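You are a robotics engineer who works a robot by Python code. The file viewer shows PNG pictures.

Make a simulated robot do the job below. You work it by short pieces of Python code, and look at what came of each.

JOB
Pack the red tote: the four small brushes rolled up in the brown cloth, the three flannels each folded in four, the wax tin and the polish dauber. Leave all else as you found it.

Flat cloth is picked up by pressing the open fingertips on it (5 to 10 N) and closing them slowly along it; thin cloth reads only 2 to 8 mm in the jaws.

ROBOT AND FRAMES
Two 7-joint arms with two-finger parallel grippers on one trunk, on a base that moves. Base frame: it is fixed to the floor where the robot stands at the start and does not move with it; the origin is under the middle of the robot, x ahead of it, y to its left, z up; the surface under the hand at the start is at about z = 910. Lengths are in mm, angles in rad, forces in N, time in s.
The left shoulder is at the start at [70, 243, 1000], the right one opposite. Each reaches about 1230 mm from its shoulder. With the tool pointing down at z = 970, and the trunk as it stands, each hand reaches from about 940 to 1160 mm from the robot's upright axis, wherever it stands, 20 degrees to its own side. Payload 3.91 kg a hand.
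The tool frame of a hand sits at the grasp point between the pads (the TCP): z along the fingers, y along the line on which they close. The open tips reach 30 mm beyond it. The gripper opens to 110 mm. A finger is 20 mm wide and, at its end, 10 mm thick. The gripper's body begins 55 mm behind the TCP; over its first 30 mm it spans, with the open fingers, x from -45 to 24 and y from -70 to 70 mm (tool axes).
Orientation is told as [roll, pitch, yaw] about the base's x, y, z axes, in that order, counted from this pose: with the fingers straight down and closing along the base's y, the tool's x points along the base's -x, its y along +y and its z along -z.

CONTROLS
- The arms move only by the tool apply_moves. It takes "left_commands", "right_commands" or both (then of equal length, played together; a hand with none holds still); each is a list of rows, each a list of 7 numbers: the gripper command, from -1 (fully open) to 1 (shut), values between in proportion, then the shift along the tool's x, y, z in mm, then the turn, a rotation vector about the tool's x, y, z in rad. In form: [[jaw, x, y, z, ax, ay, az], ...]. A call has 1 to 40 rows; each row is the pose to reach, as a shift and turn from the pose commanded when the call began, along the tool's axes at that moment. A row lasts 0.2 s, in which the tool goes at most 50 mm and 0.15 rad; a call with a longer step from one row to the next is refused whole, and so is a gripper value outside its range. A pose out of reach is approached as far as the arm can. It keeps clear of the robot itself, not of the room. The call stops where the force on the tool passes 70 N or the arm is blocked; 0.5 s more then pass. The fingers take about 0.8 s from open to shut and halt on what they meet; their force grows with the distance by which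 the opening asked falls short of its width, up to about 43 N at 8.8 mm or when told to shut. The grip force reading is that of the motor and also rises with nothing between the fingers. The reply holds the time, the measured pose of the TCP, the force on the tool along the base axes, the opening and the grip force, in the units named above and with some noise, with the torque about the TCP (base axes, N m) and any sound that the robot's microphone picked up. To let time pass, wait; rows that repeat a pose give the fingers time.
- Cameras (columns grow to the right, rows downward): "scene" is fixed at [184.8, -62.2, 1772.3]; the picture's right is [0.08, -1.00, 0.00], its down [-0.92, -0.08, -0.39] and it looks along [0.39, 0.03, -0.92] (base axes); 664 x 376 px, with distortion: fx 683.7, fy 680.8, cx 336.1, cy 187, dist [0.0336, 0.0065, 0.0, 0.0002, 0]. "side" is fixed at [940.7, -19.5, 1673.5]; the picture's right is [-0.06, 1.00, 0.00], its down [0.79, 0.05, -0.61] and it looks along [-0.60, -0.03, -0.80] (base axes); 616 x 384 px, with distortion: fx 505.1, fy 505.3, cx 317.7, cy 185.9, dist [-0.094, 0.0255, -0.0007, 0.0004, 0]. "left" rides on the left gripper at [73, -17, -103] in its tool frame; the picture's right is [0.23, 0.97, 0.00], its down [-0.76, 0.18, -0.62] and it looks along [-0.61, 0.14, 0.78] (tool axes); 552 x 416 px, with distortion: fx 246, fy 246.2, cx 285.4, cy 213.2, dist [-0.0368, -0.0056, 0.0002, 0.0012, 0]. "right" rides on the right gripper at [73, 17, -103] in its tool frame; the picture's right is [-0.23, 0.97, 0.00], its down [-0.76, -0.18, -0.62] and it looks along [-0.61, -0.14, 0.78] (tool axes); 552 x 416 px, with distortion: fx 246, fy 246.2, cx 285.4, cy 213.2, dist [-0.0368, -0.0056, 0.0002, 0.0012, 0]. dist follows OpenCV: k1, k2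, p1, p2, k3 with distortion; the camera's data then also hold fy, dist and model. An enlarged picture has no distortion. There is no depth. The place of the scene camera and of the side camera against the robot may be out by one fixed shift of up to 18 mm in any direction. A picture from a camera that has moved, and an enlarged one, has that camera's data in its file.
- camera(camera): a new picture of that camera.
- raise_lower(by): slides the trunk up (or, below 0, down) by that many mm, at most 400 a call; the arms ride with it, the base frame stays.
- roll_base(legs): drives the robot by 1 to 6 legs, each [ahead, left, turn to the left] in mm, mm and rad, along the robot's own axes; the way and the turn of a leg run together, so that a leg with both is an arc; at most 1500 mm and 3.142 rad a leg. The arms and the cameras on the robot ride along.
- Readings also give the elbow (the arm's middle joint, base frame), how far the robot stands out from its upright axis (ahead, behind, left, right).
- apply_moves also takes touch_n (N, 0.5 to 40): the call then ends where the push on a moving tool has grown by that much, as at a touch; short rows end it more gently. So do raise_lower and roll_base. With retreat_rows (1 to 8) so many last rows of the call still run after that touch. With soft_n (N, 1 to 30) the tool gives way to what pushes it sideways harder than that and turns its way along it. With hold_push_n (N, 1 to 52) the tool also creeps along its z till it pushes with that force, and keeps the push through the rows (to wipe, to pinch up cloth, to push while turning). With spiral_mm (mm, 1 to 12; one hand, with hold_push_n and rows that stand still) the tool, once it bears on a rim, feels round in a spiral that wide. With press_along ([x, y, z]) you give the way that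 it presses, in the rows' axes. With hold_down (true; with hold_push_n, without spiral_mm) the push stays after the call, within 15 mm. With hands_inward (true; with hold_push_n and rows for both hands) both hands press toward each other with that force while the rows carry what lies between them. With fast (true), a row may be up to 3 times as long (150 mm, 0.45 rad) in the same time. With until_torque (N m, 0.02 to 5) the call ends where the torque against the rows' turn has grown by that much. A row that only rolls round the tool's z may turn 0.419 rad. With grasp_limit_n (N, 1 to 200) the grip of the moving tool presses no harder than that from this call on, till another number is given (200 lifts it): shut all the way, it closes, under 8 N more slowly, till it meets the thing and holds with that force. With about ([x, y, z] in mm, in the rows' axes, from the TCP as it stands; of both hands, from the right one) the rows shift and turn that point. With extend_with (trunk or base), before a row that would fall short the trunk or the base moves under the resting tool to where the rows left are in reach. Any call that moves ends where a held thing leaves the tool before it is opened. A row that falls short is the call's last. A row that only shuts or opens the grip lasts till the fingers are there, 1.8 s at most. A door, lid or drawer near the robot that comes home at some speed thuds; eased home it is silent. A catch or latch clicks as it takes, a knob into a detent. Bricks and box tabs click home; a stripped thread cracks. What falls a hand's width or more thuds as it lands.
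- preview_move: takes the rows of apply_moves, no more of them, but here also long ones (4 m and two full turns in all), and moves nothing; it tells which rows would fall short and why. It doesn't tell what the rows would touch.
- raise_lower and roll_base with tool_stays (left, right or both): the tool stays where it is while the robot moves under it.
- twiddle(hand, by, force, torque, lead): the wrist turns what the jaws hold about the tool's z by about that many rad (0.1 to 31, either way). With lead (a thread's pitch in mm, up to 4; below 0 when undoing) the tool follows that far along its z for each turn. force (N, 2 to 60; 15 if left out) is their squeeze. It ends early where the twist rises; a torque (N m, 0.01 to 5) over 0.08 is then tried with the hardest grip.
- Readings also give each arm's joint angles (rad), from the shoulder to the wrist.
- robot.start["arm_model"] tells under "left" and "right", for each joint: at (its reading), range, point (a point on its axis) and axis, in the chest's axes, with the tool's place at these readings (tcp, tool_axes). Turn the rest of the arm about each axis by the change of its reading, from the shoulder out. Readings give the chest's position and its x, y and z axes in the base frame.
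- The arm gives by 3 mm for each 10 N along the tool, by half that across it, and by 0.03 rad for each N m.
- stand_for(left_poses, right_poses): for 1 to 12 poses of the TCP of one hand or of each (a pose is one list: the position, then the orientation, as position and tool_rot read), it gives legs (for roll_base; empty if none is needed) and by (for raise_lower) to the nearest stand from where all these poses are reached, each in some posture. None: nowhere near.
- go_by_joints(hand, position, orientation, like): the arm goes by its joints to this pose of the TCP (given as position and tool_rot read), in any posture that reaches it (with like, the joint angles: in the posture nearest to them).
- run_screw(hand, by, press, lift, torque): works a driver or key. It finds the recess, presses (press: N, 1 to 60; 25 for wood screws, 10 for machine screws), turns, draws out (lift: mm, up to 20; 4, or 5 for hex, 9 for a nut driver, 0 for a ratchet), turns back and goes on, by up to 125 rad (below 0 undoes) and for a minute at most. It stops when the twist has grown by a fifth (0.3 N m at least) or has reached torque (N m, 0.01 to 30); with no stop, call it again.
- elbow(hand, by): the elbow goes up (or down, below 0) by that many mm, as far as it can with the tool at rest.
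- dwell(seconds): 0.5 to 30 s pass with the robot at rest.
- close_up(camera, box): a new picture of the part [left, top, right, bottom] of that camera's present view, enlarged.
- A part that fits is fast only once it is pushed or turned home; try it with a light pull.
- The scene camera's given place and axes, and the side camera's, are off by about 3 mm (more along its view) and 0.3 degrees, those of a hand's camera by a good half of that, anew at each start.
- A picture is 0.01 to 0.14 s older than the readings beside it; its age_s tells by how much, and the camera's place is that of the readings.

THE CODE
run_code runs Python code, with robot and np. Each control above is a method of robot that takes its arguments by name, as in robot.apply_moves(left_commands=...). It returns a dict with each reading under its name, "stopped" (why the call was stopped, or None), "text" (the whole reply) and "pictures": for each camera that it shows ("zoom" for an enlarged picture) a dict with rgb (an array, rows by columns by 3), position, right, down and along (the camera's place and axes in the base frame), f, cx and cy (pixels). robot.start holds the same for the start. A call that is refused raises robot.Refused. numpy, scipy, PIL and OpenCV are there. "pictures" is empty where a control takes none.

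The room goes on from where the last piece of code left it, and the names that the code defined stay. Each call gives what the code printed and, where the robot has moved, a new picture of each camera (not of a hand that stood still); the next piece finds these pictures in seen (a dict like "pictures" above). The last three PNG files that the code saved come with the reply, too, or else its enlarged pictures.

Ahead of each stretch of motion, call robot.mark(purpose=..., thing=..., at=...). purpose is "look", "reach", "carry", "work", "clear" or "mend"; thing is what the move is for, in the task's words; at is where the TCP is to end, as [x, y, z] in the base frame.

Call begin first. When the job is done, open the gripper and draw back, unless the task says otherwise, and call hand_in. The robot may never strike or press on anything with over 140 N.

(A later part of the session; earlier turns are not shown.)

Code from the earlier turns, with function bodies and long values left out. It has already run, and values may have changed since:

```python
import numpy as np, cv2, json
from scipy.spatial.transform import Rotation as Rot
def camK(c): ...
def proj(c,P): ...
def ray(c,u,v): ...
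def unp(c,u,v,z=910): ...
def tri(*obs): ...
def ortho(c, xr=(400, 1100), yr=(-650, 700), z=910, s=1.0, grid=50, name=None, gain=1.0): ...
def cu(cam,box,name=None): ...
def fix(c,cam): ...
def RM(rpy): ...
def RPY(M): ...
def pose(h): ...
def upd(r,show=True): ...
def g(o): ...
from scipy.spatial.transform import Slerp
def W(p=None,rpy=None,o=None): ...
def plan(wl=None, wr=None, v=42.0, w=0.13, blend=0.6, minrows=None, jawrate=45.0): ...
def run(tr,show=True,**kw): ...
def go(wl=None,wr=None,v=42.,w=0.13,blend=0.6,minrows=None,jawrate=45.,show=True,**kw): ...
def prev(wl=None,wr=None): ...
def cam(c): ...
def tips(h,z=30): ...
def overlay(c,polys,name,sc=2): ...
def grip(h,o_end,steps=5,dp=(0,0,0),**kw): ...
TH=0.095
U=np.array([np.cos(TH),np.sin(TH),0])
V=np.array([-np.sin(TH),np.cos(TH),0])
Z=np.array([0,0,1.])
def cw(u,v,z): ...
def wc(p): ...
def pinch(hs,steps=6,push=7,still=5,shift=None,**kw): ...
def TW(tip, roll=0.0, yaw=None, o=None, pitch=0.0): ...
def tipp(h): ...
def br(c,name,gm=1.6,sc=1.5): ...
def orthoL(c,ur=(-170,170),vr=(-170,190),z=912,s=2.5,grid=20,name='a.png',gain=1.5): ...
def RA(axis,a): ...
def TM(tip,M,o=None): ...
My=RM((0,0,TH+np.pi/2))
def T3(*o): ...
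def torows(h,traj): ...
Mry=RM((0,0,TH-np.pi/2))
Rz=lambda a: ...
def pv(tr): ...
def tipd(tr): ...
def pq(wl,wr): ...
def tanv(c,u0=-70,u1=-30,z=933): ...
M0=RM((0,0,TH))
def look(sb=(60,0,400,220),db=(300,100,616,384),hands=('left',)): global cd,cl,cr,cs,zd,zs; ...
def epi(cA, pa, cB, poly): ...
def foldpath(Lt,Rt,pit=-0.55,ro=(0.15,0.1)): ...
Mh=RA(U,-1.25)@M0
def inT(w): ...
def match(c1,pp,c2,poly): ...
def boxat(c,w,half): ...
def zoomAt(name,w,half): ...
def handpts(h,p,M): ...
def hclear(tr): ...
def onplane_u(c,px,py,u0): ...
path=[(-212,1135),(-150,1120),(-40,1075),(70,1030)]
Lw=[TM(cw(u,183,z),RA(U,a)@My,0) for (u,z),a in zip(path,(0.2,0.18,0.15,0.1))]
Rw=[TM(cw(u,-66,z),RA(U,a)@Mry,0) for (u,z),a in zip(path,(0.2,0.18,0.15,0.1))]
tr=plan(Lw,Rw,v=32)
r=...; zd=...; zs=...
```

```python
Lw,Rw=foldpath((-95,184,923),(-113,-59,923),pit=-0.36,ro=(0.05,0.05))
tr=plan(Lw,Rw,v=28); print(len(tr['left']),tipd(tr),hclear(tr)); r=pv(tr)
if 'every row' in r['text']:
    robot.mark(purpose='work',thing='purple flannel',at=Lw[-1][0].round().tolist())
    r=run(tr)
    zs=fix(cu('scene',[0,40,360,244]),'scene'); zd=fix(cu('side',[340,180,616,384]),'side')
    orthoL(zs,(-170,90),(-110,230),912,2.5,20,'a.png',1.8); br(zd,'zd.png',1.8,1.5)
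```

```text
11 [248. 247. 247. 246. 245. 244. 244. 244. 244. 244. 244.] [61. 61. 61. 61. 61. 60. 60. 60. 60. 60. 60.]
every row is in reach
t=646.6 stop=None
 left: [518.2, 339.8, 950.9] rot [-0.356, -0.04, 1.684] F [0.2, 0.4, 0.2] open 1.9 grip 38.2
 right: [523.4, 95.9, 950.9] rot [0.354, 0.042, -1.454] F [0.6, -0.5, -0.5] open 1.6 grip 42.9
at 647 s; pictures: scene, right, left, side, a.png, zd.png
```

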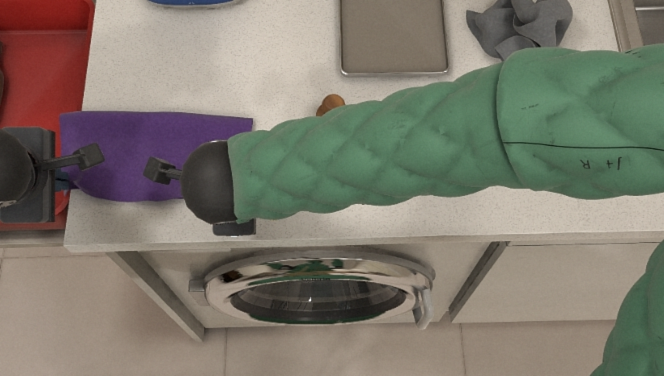

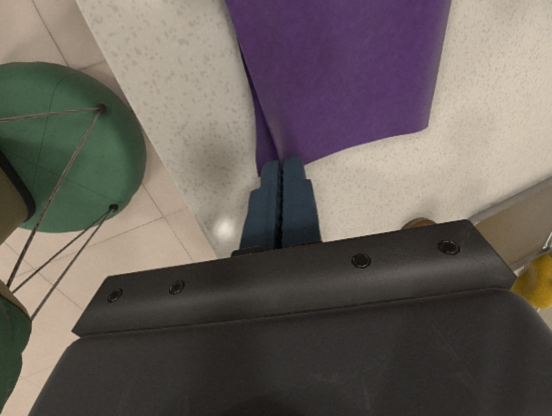

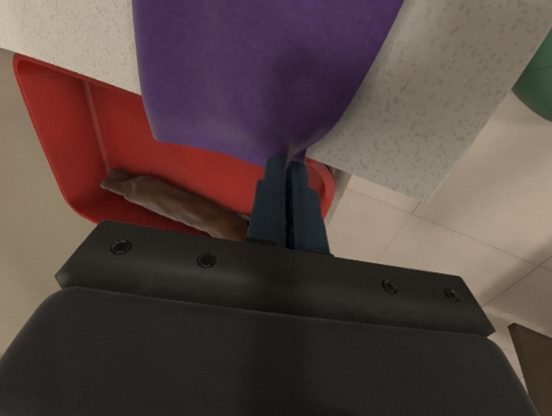

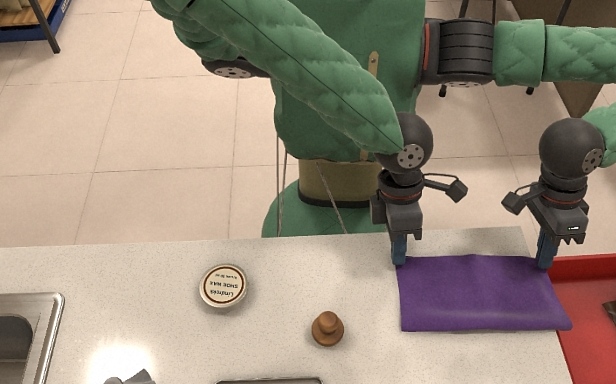

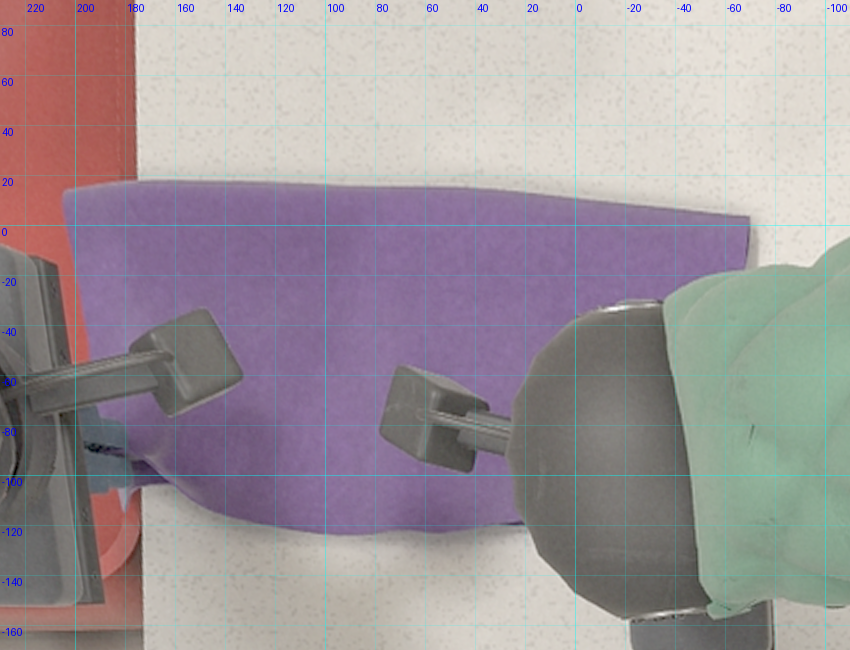

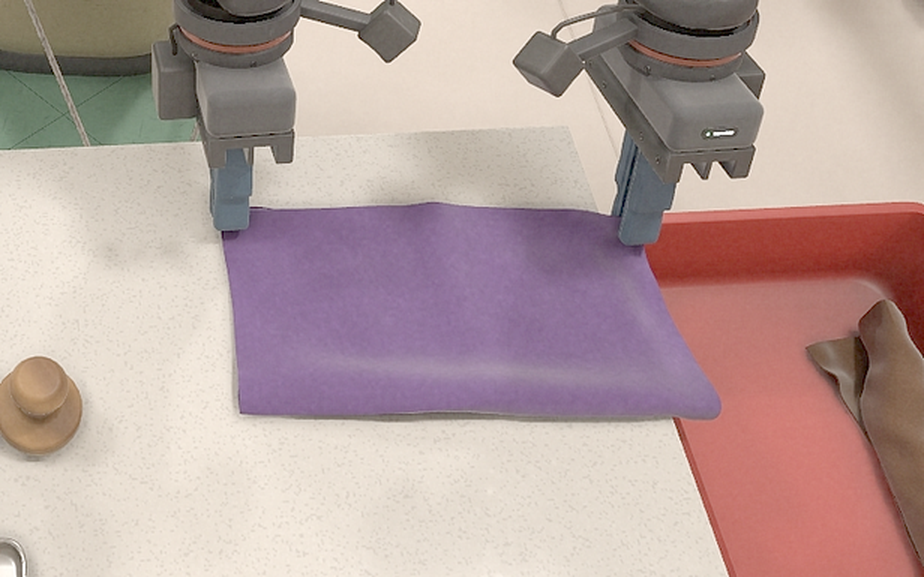

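```python
pl,Ml=pose('left'); pr,Mr=pose('right'); tl=tipp('left'); trr=tipp('right')
back=-22*U+22*Z
Mmid=Slerp([0,1],Rot.from_matrix([Ml,Mh]))([0.45]).as_matrix()[0]
Lw=[TM(tl,Ml,18),TM(tl+back,Ml,18),TM(cw(-100,235,985),Mmid,24),TM(cw(-45,250,935),Mh,29),TM(cw(-45,232,907),Mh,29)]
Mg=RM([0,0,0]); Mm1=Slerp([0,1],Rot.from_matrix([Mr,Mg]))([0.45,0.9]).as_matrix()
Rw=[TM(trr,Mr,18),TM(trr+back,Mr,18),TM(cw(-90,-170,1050),Mm1[0],24),TM([660,-240,1075],Mm1[1],40),TM([680,-280,1075],Mg,50)]
tr=plan(Lw,Rw,v=[30,20,35,35,20],w=0.13,minrows=[2,1.5,1,1,1],blend=0.45); print(len(tr['left'])); r=pv(tr)
if 'every row' in r['text']:
    robot.mark(purpose='reach',thing='purple flannel',at=Lw[-1][0].round().tolist())
    r=run(tr)
    zs=fix(cu('scene',[0,40,360,244]),'scene'); zd=fix(cu('side',[380,200,616,384]),'side'); cl=cam('left')
    orthoL(zs,(-170,90),(-110,230),912,2.5,20,'a.png',1.8); br(zd,'zd.png',1.8,1.5); br(cl,'zl.png',1.8,1.5)
```

```text
22
every row is in reach
t=652.3 stop=None
 left: [572.8, 423.9, 917.1] rot [-1.25, -0.002, 0.094] F [0.4, 0.1, 0.5] open 29.8 grip 0.1
 right: [679.3, -280.8, 1104.7] rot [0.005, -0.007, -0.002] F [-0.7, -0.2, -0.4] open 50.0 grip 0.1
at 652 s; pictures: scene, right, left, side, a.png, zd.png, zl.png
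```

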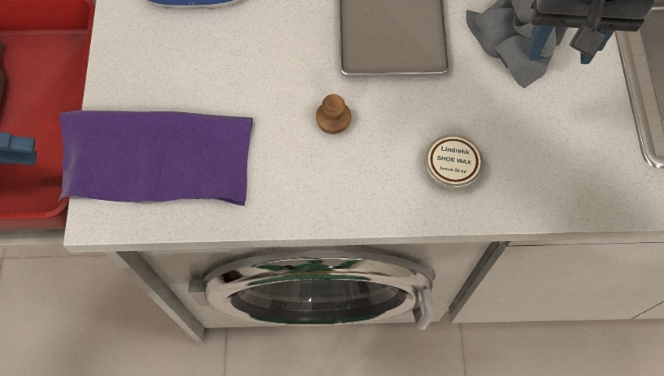

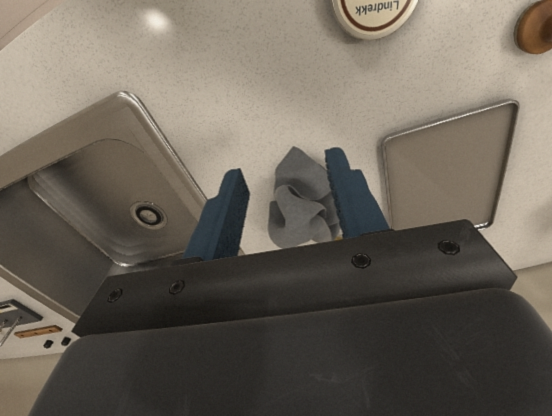

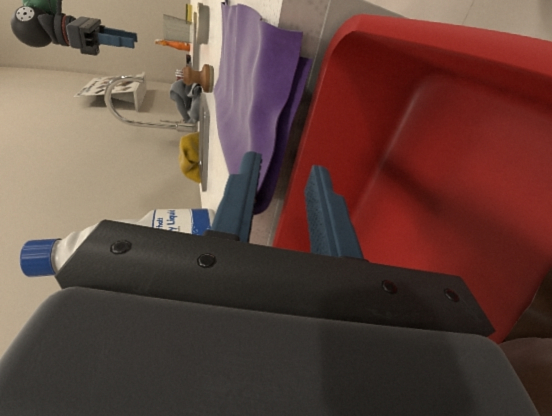

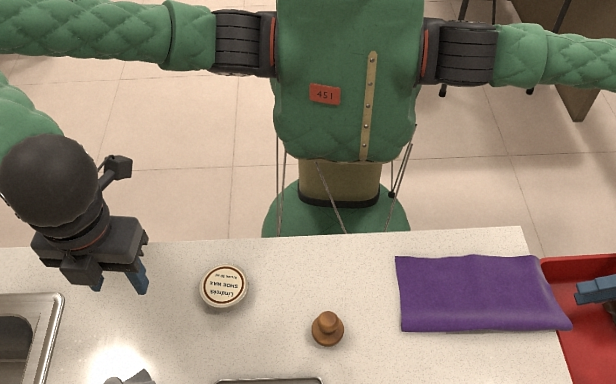

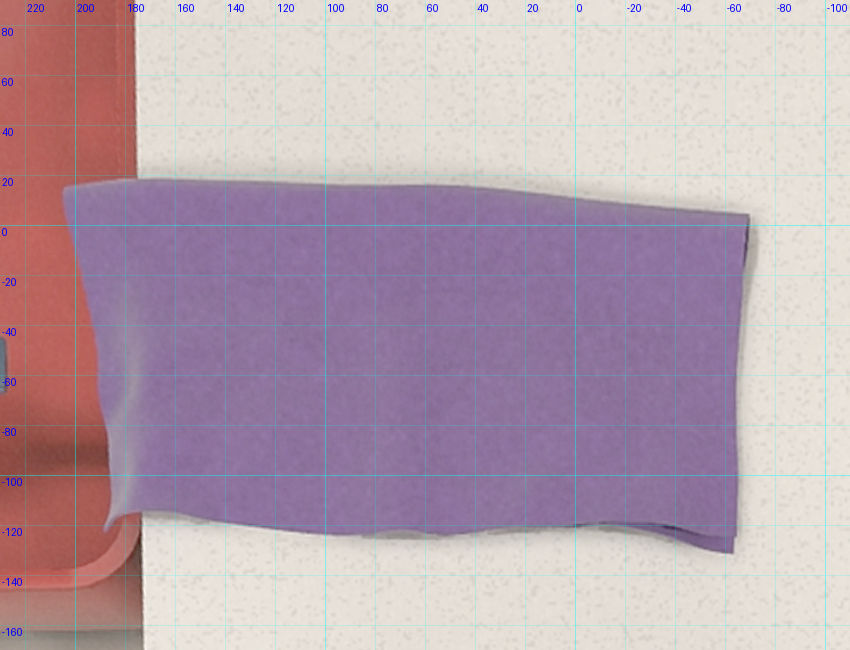

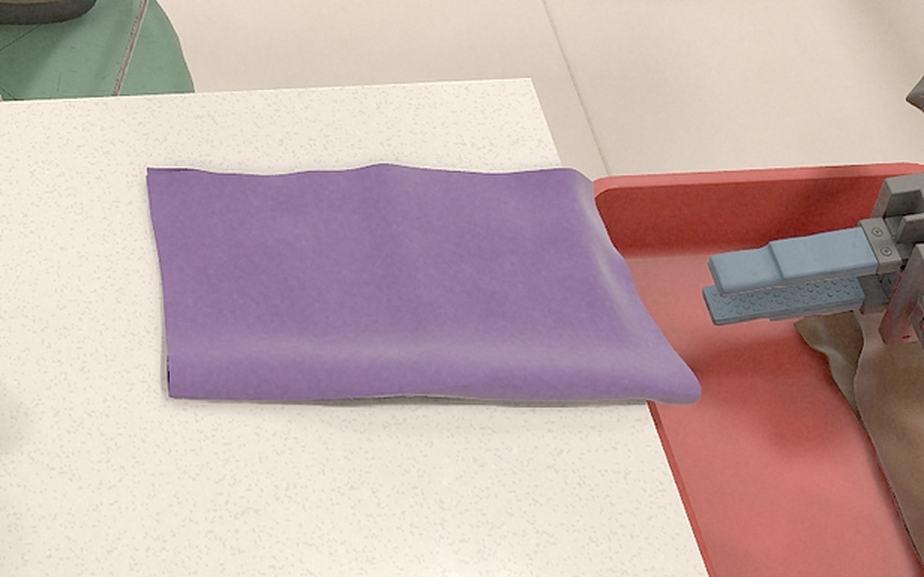

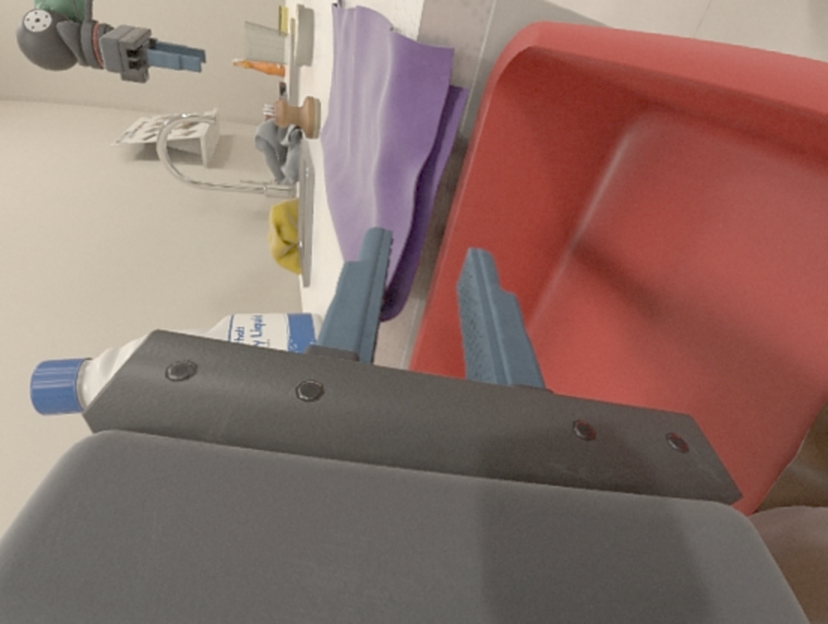

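```python
def onplane_v(c,px,py,v0):
    o=np.array(c['position'],float); a=unp(c,px,py,o[2]-1) 
    # ray direction
    d=None
    for zz in (o[2]-50,o[2]+50):
        q=unp(c,px,py,zz)
        if (q-o)@np.array(c['along'])>0: d=q-o
    f=(v0-(o-C3)@V)/(d@V); return wc(o+d*f)
C3=cw(0,0,0)
for v0 in (188,192,196):
    print(v0,'lower',[tuple(onplane_v(cl,x/1.5,y/1.5,v0)[[0,2]]) for x,y in((466,90),(440,170),(420,240),(405,300))])
    print(v0,'upper',[tuple(onplane_v(cl,x/1.5,y/1.5,v0)[[0,2]]) for x,y in((455,48),(440,130),(420,190),(405,255))])
z4=cu('left',[220,20,400,220]); br(z4,'z4.png',1.9,1.5)
```

```text
188 lower [(np.float64(-100.2), np.float64(889.9)), (np.float64(-65.6), np.float64(892.7)), (np.float64(-28.1), np.float64(894.3)), (np.float64(12.0), np.float64(894.8))]
188 upper [(np.float64(-113.5), np.float64(899.1)), (np.float64(-82.8), np.float64(897.3)), (np.float64(-54.9), np.float64(900.5)), (np.float64(-18.6), np.float64(900.9))]
192 lower [(np.float64(-100.6), np.float64(891.7)), (np.float64(-66.8), np.float64(894.5)), (np.float64(-30.2), np.float64(896.0)), (np.float64(9.0), np.float64(896.5))]
192 upper [(np.float64(-113.6), np.float64(900.7)), (np.float64(-83.6), np.float64(899.0)), (np.float64(-56.4), np.float64(902.0)), (np.float64(-21.0), np.float64(902.4))]
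196 lower [(np.float64(-100.9), np.float64(893.6)), (np.float64(-68.0), np.float64(896.2)), (np.float64(-32.3), np.float64(897.8)), (np.float64(5.9), np.float64(898.2))]
196 upper [(np.float64(-113.6), np.float64(902.3)), (np.float64(-84.4), np.float64(900.6)), (np.float64(-57.8), np.float64(903.6)), (np.float64(-23.3), np.float64(904.0))]
at 652 s; pictures: z4.png
```

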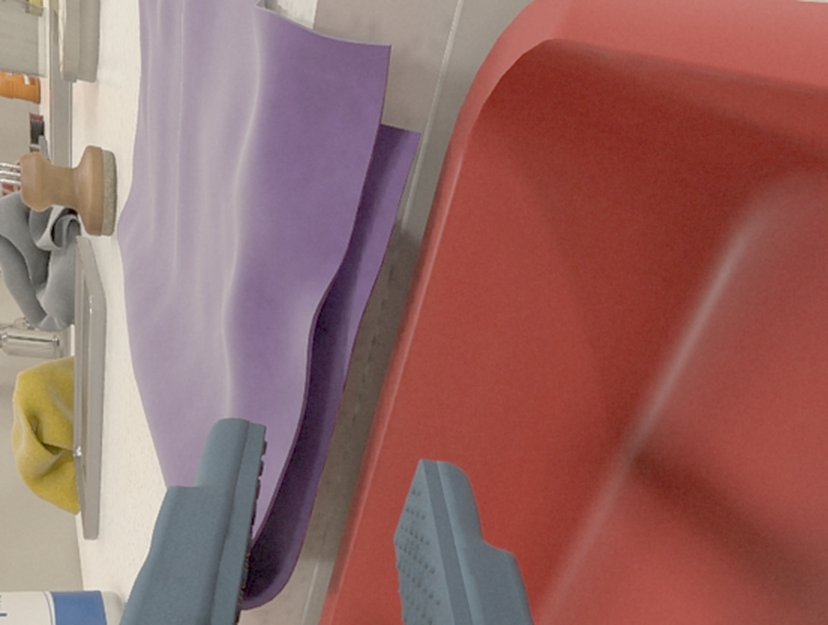

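```python
Lw=[TM(cw(-48,205,906.5),Mh,35),TM(cw(-48,178,906.5),Mh,35),TM(cw(-48,183,916),Mh,0)]
tr=plan(Lw,None,v=[18,12,8],minrows=[1,2,4],blend=0.3); print(len(tr['left']))
robot.mark(purpose='reach',thing='purple flannel',at=Lw[-1][0].round().tolist())
r=run(tr)
zd=fix(cu('side',[500,240,616,340]),'side'); z4=cu('left',[200,20,400,220]); br(zd,'zd.png',1.8,1.2); br(z4,'z4.png',1.9,1.5)
```

```text
9
t=654.3 stop=None
 left: [573.2, 374.8, 925.6] rot [-1.244, 0.004, 0.099] F [0.4, 0.5, 0.5] open 2.4 grip 43.4
 right: [679.3, -280.8, 1104.7] rot [0.005, -0.007, -0.002] F [-0.3, -0.2, -0.3] open 50.0 grip 0.0
at 654 s; pictures: scene, left, side, zd.png, z4.png
```

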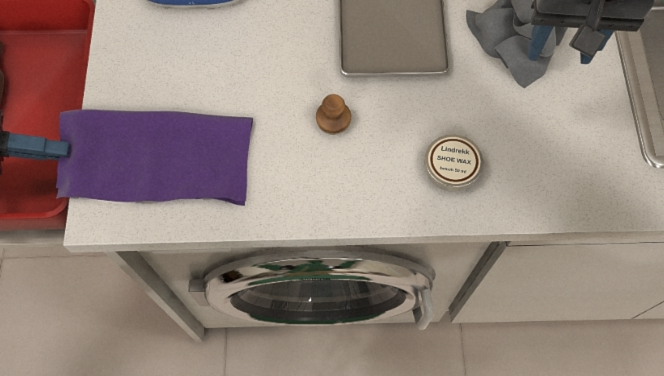

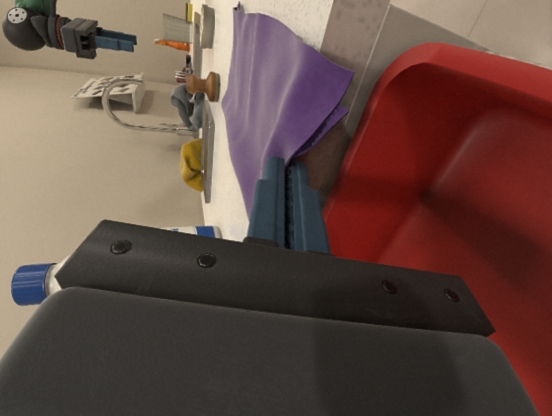

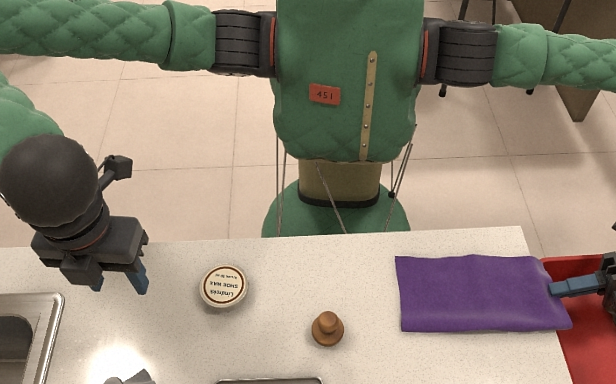

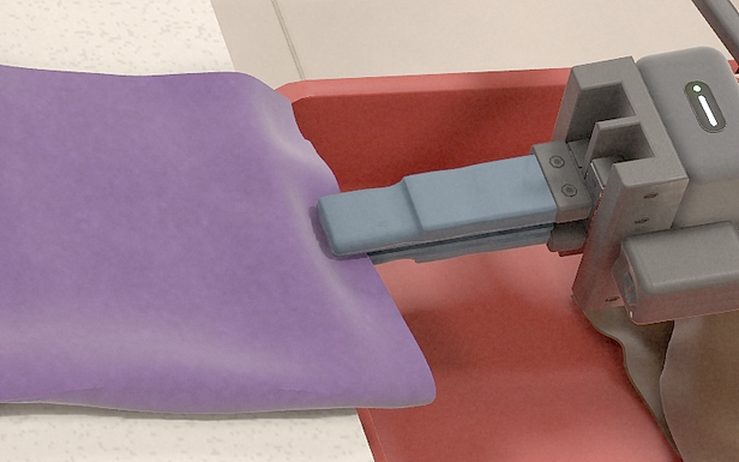

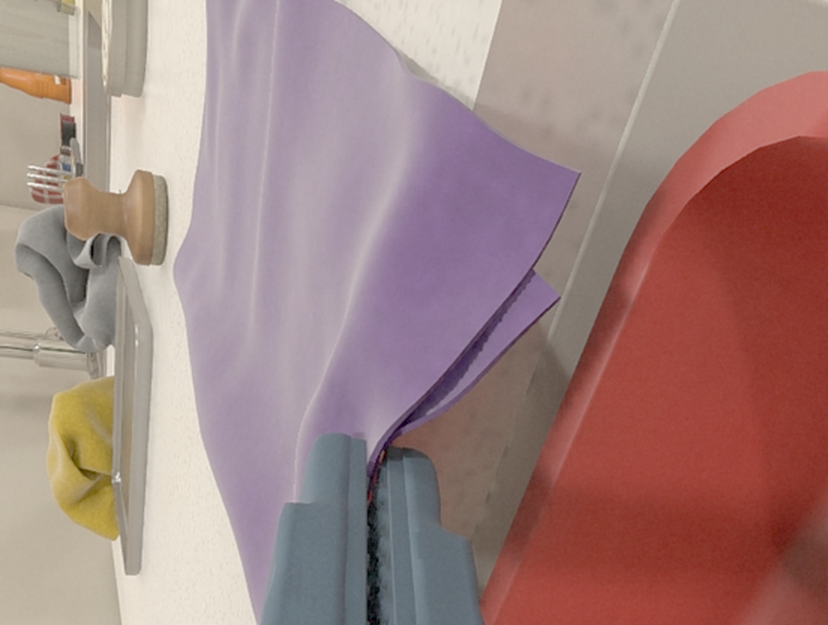

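```python
Lw=[TM(cw(-48,172,985),RA(U,-1.0)@M0,0),TM(cw(-50,140,1090),RA(U,-0.55)@M0,0),TM(cw(-60,130,1160),RA(U,-0.25)@M0,0)]
tr=plan(Lw,None,v=28,w=0.12); print(len(tr['left'])); r=pv(tr)
if 'every row' in r['text']:
    robot.mark(purpose='carry',thing='purple flannel',at=Lw[-1][0].round().tolist())
    r=run(tr)
    zs=fix(cu('scene',[0,40,300,210]),'scene'); zd=fix(cu('side',[400,170,616,350]),'side'); cl=cam('left')
    br(zs,'zs.png',1.8,1.3); br(zd,'zd.png',1.8,1.5); br(cl,'zl.png',1.8,1.5)
```

```text
13
every row is in reach
t=657.4 stop=None
 left: [566.1, 300.7, 1189.5] rot [-0.257, -0.007, 0.094] F [0.0, 0.3, -0.1] open 2.4 grip 42.8
 right: [679.4, -281.2, 1104.5] rot [0.005, -0.007, -0.002] F [-0.5, -0.1, -0.5] open 50.0 grip 0.0
at 658 s; pictures: scene, left, side, zs.png, zd.png, zl.png
```

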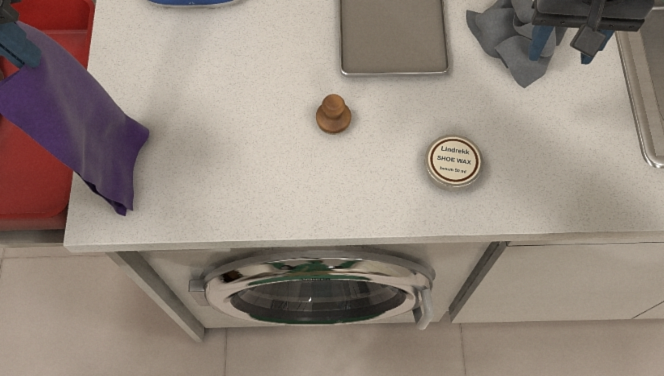

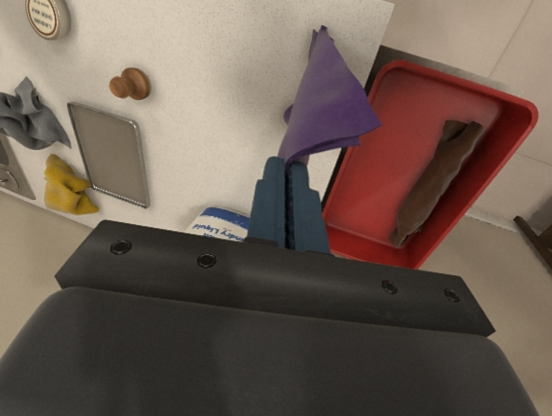

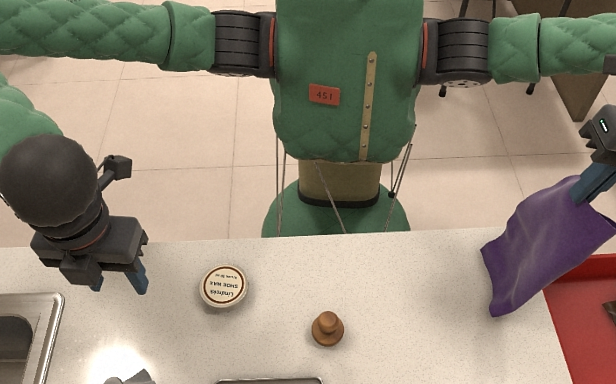

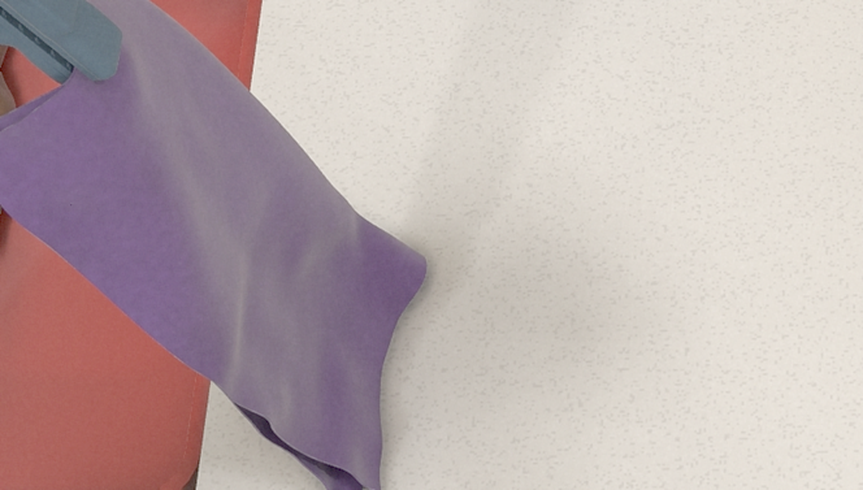

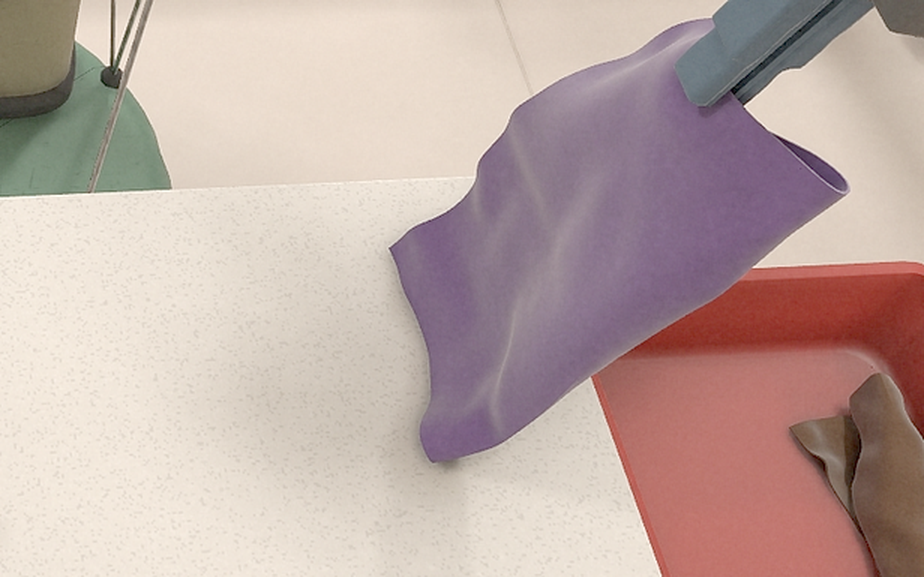

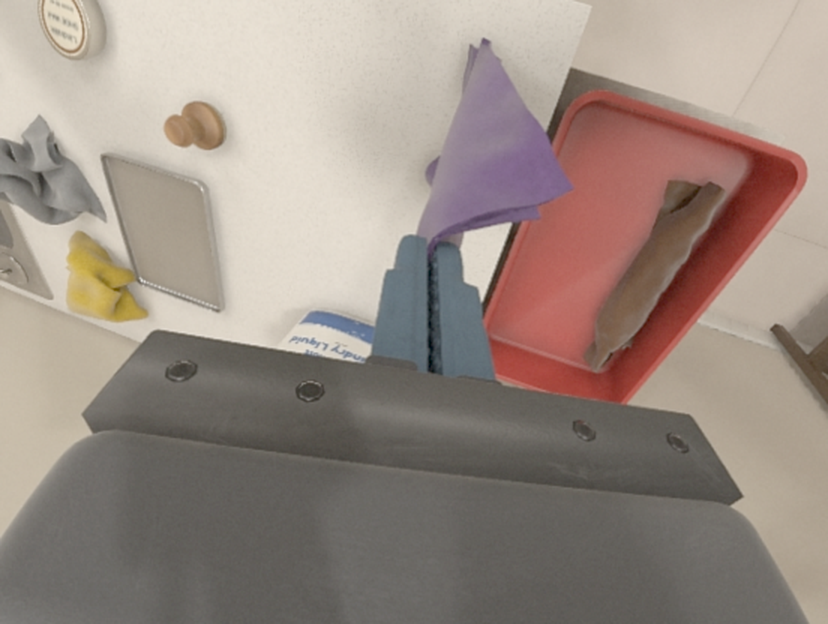

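```python
Lw=[TM(cw(-100,185,1185),RM([0,0,TH+0.6]),0),TM(cw(-180,265,1170),My,0),TM(cw(-190,278,1095),My,0)]
tr=plan(Lw,None,v=28,w=0.12); print(len(tr['left'])); r=pv(tr)
if 'every row' in r['text']:
    robot.mark(purpose='carry',thing='purple flannel',at=Lw[-1][0].round().tolist())
    r=run(tr)
    zd=fix(cu('side',[460,120,616,300]),'side'); cl=cam('left')
    br(zd,'zd.png',1.8,1.5); br(cl,'zl.png',1.8,1.5)
```

```text
19
every row is in reach
t=662.1 stop=None
 left: [425.7, 429.0, 1126.0] rot [0.0, -0.002, 1.662] F [-0.1, 0.2, 0.0] open 2.5 grip 43.3
 right: [679.2, -280.9, 1104.8] rot [0.005, -0.007, -0.002] F [-0.4, -0.4, -0.4] open 50.0 grip 0.1
at 662 s; pictures: scene, left, side, zd.png, zl.png
```

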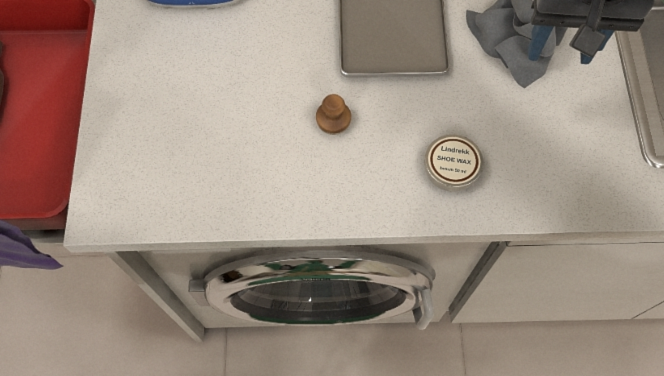

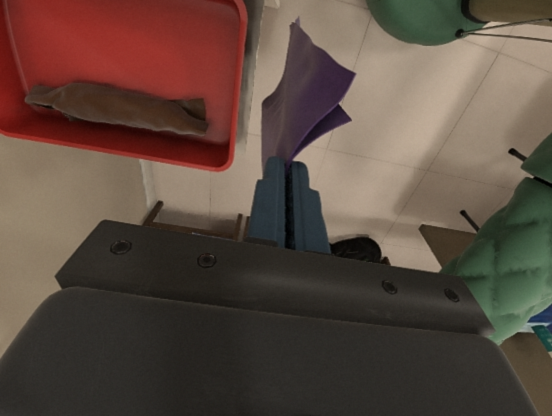

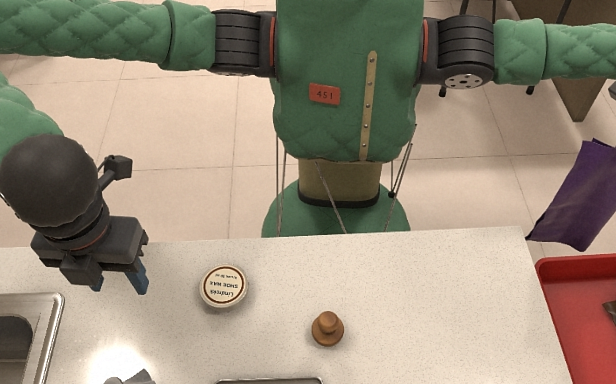

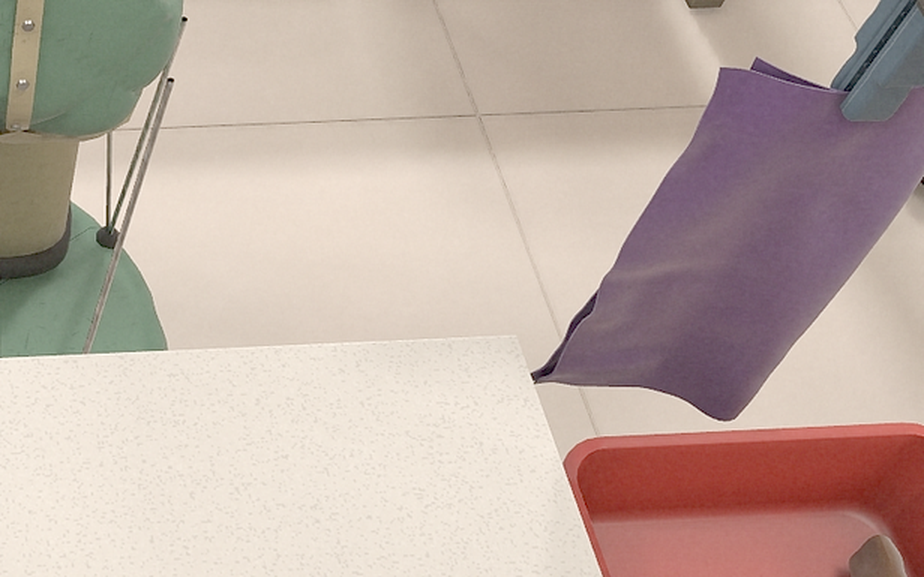

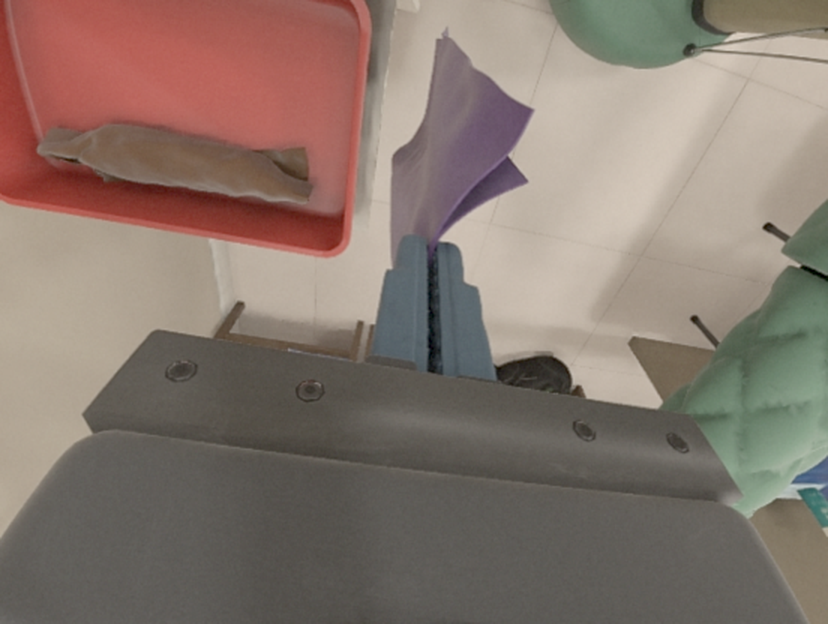

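```python
cs=cam('scene')
print(T3((zd,535/1.5,378/1.5),(cl,447/1.5,35/1.5),(cs,63,268)))
print(onplane_u(zd,727/1.5,418/1.5,-185),onplane_u(zd,727/1.5,418/1.5,-200))
print(T3((zd,720/1.5,69/1.5),(cl,533/1.5,109/1.5)), T3((zd,757/1.5,58/1.5),(cl,527/1.5,181/1.5)))
orthoL(cl,(-160,260),(170,430),808,2,20,'a.png',1.8)
```

```text
(array([-191.5,  204.5,  840.5]), array([6.2, 3. , 7.3]))
[-185.   346.6  798.4] [-200.   364.1  770.9]
(array([-207.9,  217.9, 1106.4]), array([1.1, 1.1])) (array([-213.7,  238. , 1107.4]), array([1., 1.]))
at 664 s; pictures: a.png
```

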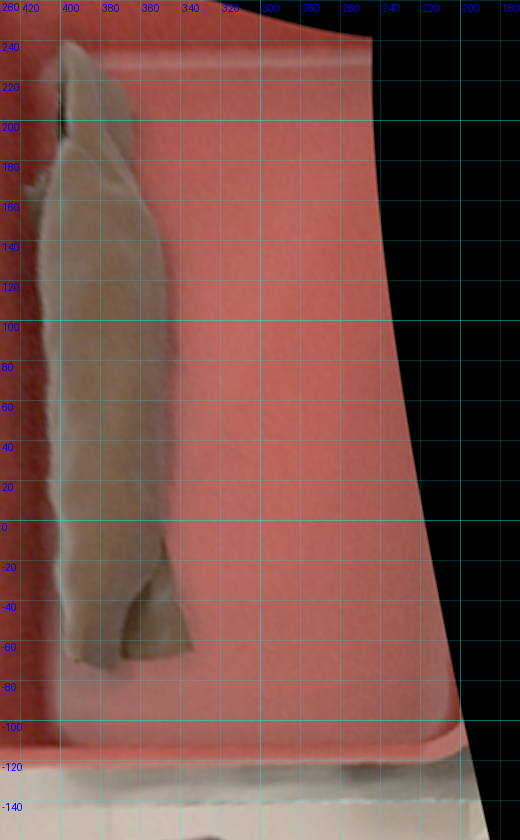

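```python
path=[(-120,1045,0.15),(-50,980,0.3),(20,930,0.4),(110,912,0.4),(165,915,0.25)]
Lw=[TM(cw(u,282,z),RA(V,p)@My,0) for u,z,p in path]
tr=plan(Lw,None,v=26,w=0.12); print(len(tr['left'])); r=pv(tr)
if 'every row' in r['text']:
    robot.mark(purpose='carry',thing='purple flannel',at=Lw[-1][0].round().tolist())
    r=run(tr)
    zd=fix(cu('side',[500,240,616,384]),'side'); cl=cam('left'); zs=fix(cu('scene',[0,0,200,240]),'scene')
    br(zd,'zd.png',1.8,1.2); br(cl,'zl.png',1.8,1.5); br(zs,'zs.png',1.8,1.2)
```

```text
19
every row is in reach
t=667.8 stop=None
 left: [785.5, 466.8, 943.6] rot [0.255, 0.002, 1.669] F [-0.2, 0.1, 0.0] open 2.4 grip 43.1
 right: [679.2, -281.1, 1104.7] rot [0.005, -0.007, -0.002] F [-0.3, -0.4, -0.5] open 50.0 grip 0.0
at 668 s; pictures: scene, left, side, zd.png, zl.png, zs.png
```

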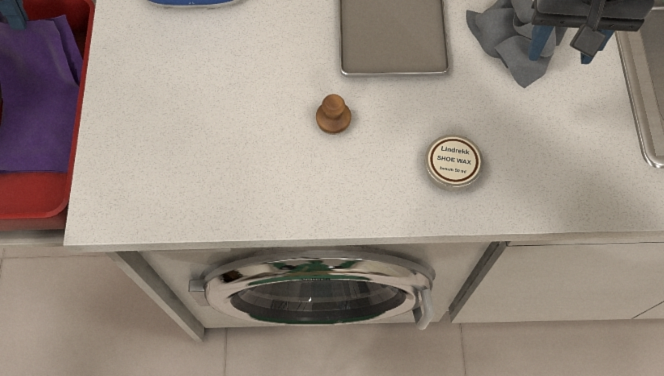

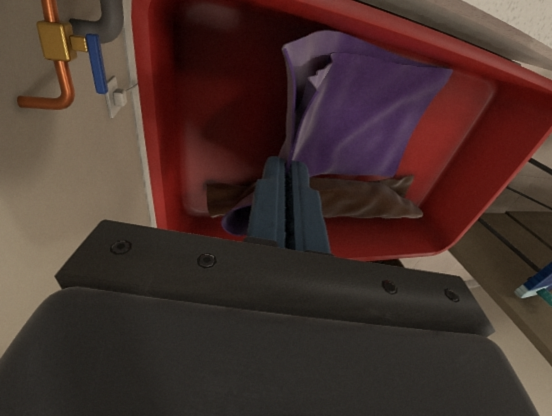

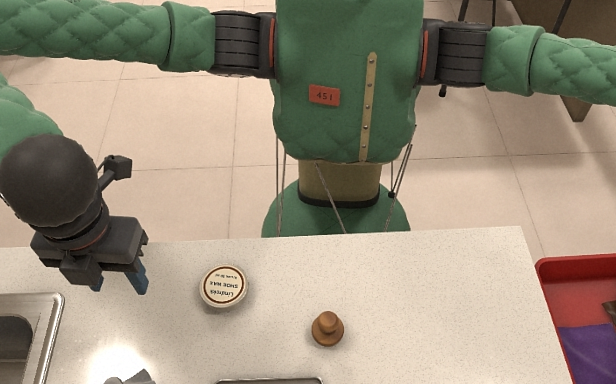

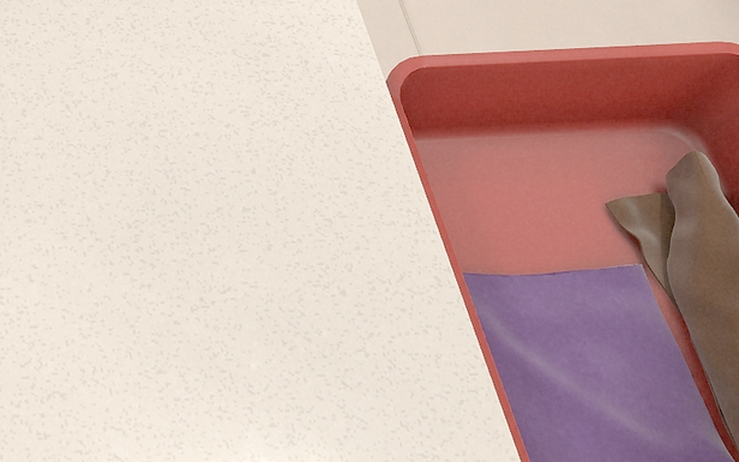

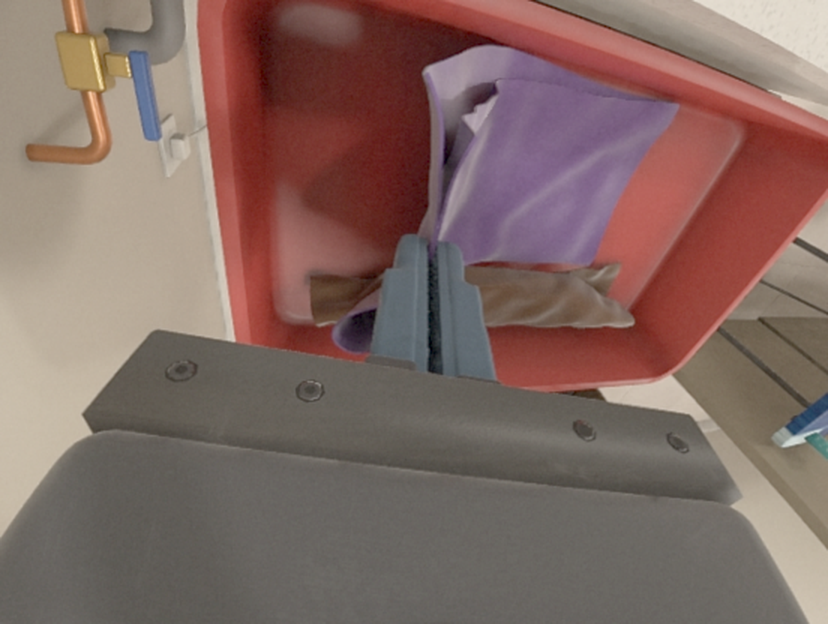

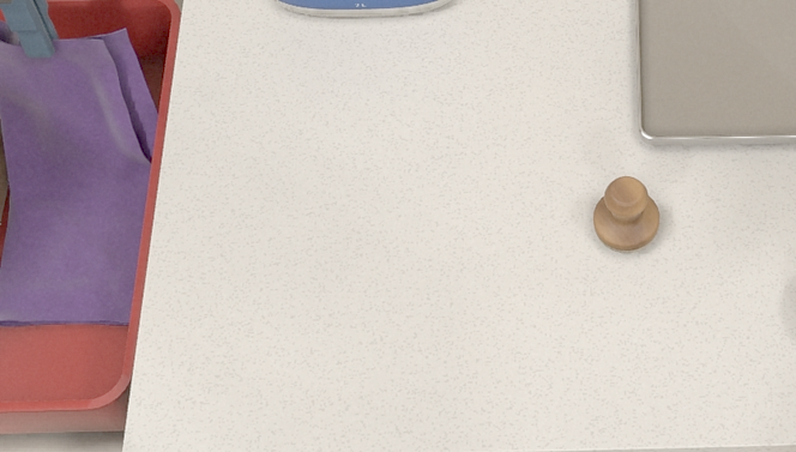

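```python
orthoL(cl,(-130,250),(170,430),808,2,20,'a.png',1.8)
z4=cu('left',[250,15,470,200]); br(z4,'z4.png',2.0,1.5)
zs=fix(cu('scene',[0,0,120,180]),'scene'); br(zs,'zs.png',2.0,1.5)
print(wc(unp(zd,642/1.2,264/1.2,808)), wc(unp(zd,465/1.2,273/1.2,808)), wc(unp(cl,678/1.5,104/1.5,808)), wc(unp(cl,590/1.5,265/1.5,808)))
```

```text
[-27.7 340.6 808. ] [-26.3 235.2 808. ] [-28.  206.8 808. ] [-29.7 338.4 808. ]
at 668 s; pictures: a.png, z4.png, zs.png
```

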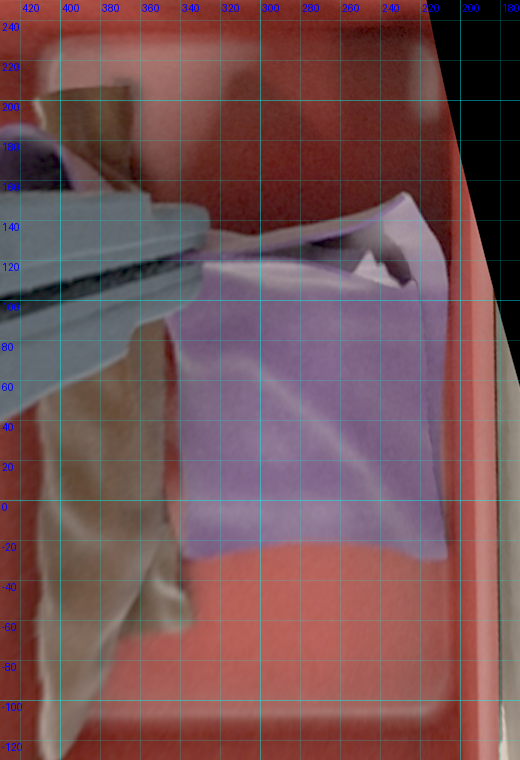

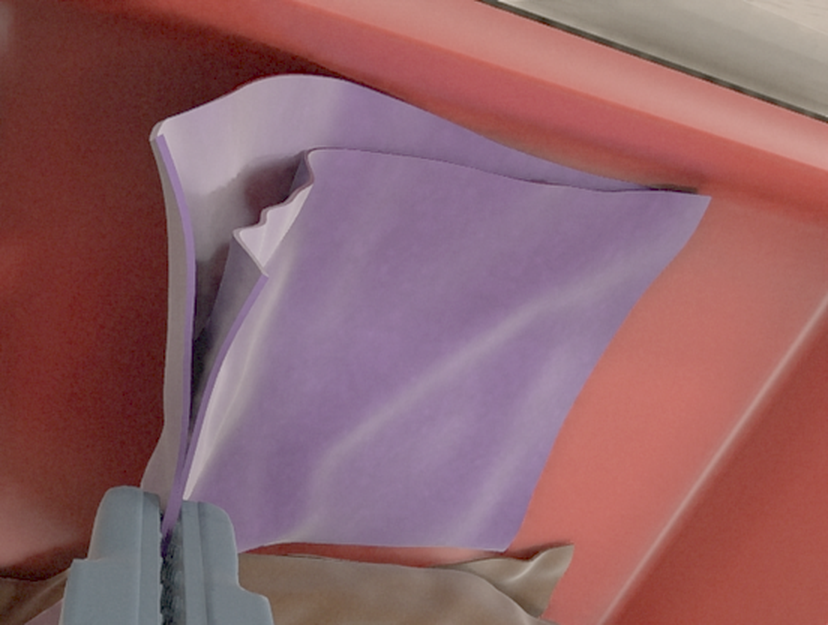

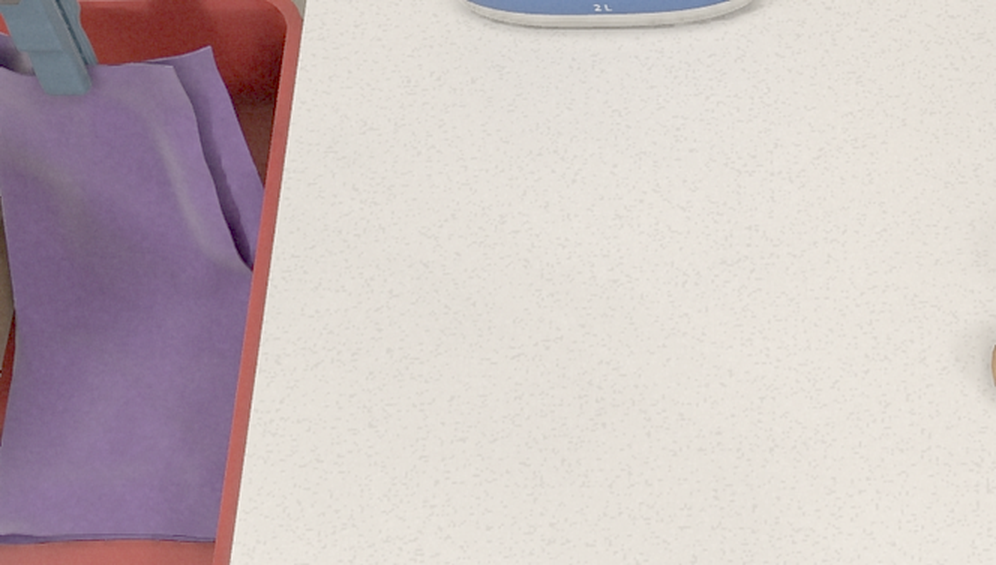

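```python
path=[(222,280,915,0.1,0),(152,278,910,-0.2,-0.02),(85,277,873,-0.45,-0.04),(55,277,845,-0.6,-0.05)]
Lw=[TM(cw(u,v,z),RA(V,p)@RA(U,ro)@My,0) for u,v,z,p,ro in path]
tr=plan(Lw,None,v=22,w=0.12,blend=0.45); print(len(tr['left']),np.round([wc(a[0]+30*a[1][:,2]) for a in tr['left']])[:,[0,2]].tolist()); r=pv(tr)
if 'every row' in r['text']:
    robot.mark(purpose='work',thing='purple flannel',at=Lw[-1][0].round().tolist())
    r=run(tr)
    zd=fix(cu('side',[500,240,616,384]),'side'); cl=cam('left'); zs=fix(cu('scene',[0,0,150,200]),'scene')
    orthoL(cl,(-60,250),(170,430),808,2.5,20,'a.png',1.8); br(cl,'zl.png',1.9,1.5); br(zs,'zs.png',1.8,1.2)
```

```text
14 [[170.0, 915.0], [190.0, 915.0], [211.0, 915.0], [209.0, 914.0], [191.0, 912.0], [172.0, 911.0], [154.0, 909.0], [136.0, 901.0], [119.0, 892.0], [102.0, 882.0], [85.0, 872.0], [71.0, 860.0], [58.0, 848.0], [55.0, 845.0]]
every row is in reach
t=671.3 stop=None
 left: [652.2, 450.2, 868.6] rot [-0.6, 0.04, 1.635] F [-0.1, 0.5, 0.5] open 2.4 grip 43.6
 right: [679.5, -280.8, 1104.5] rot [0.005, -0.007, -0.002] F [-0.5, -0.2, -0.3] open 50.0 grip 0.1
at 671 s; pictures: scene, left, side, a.png, zl.png, zs.png
```

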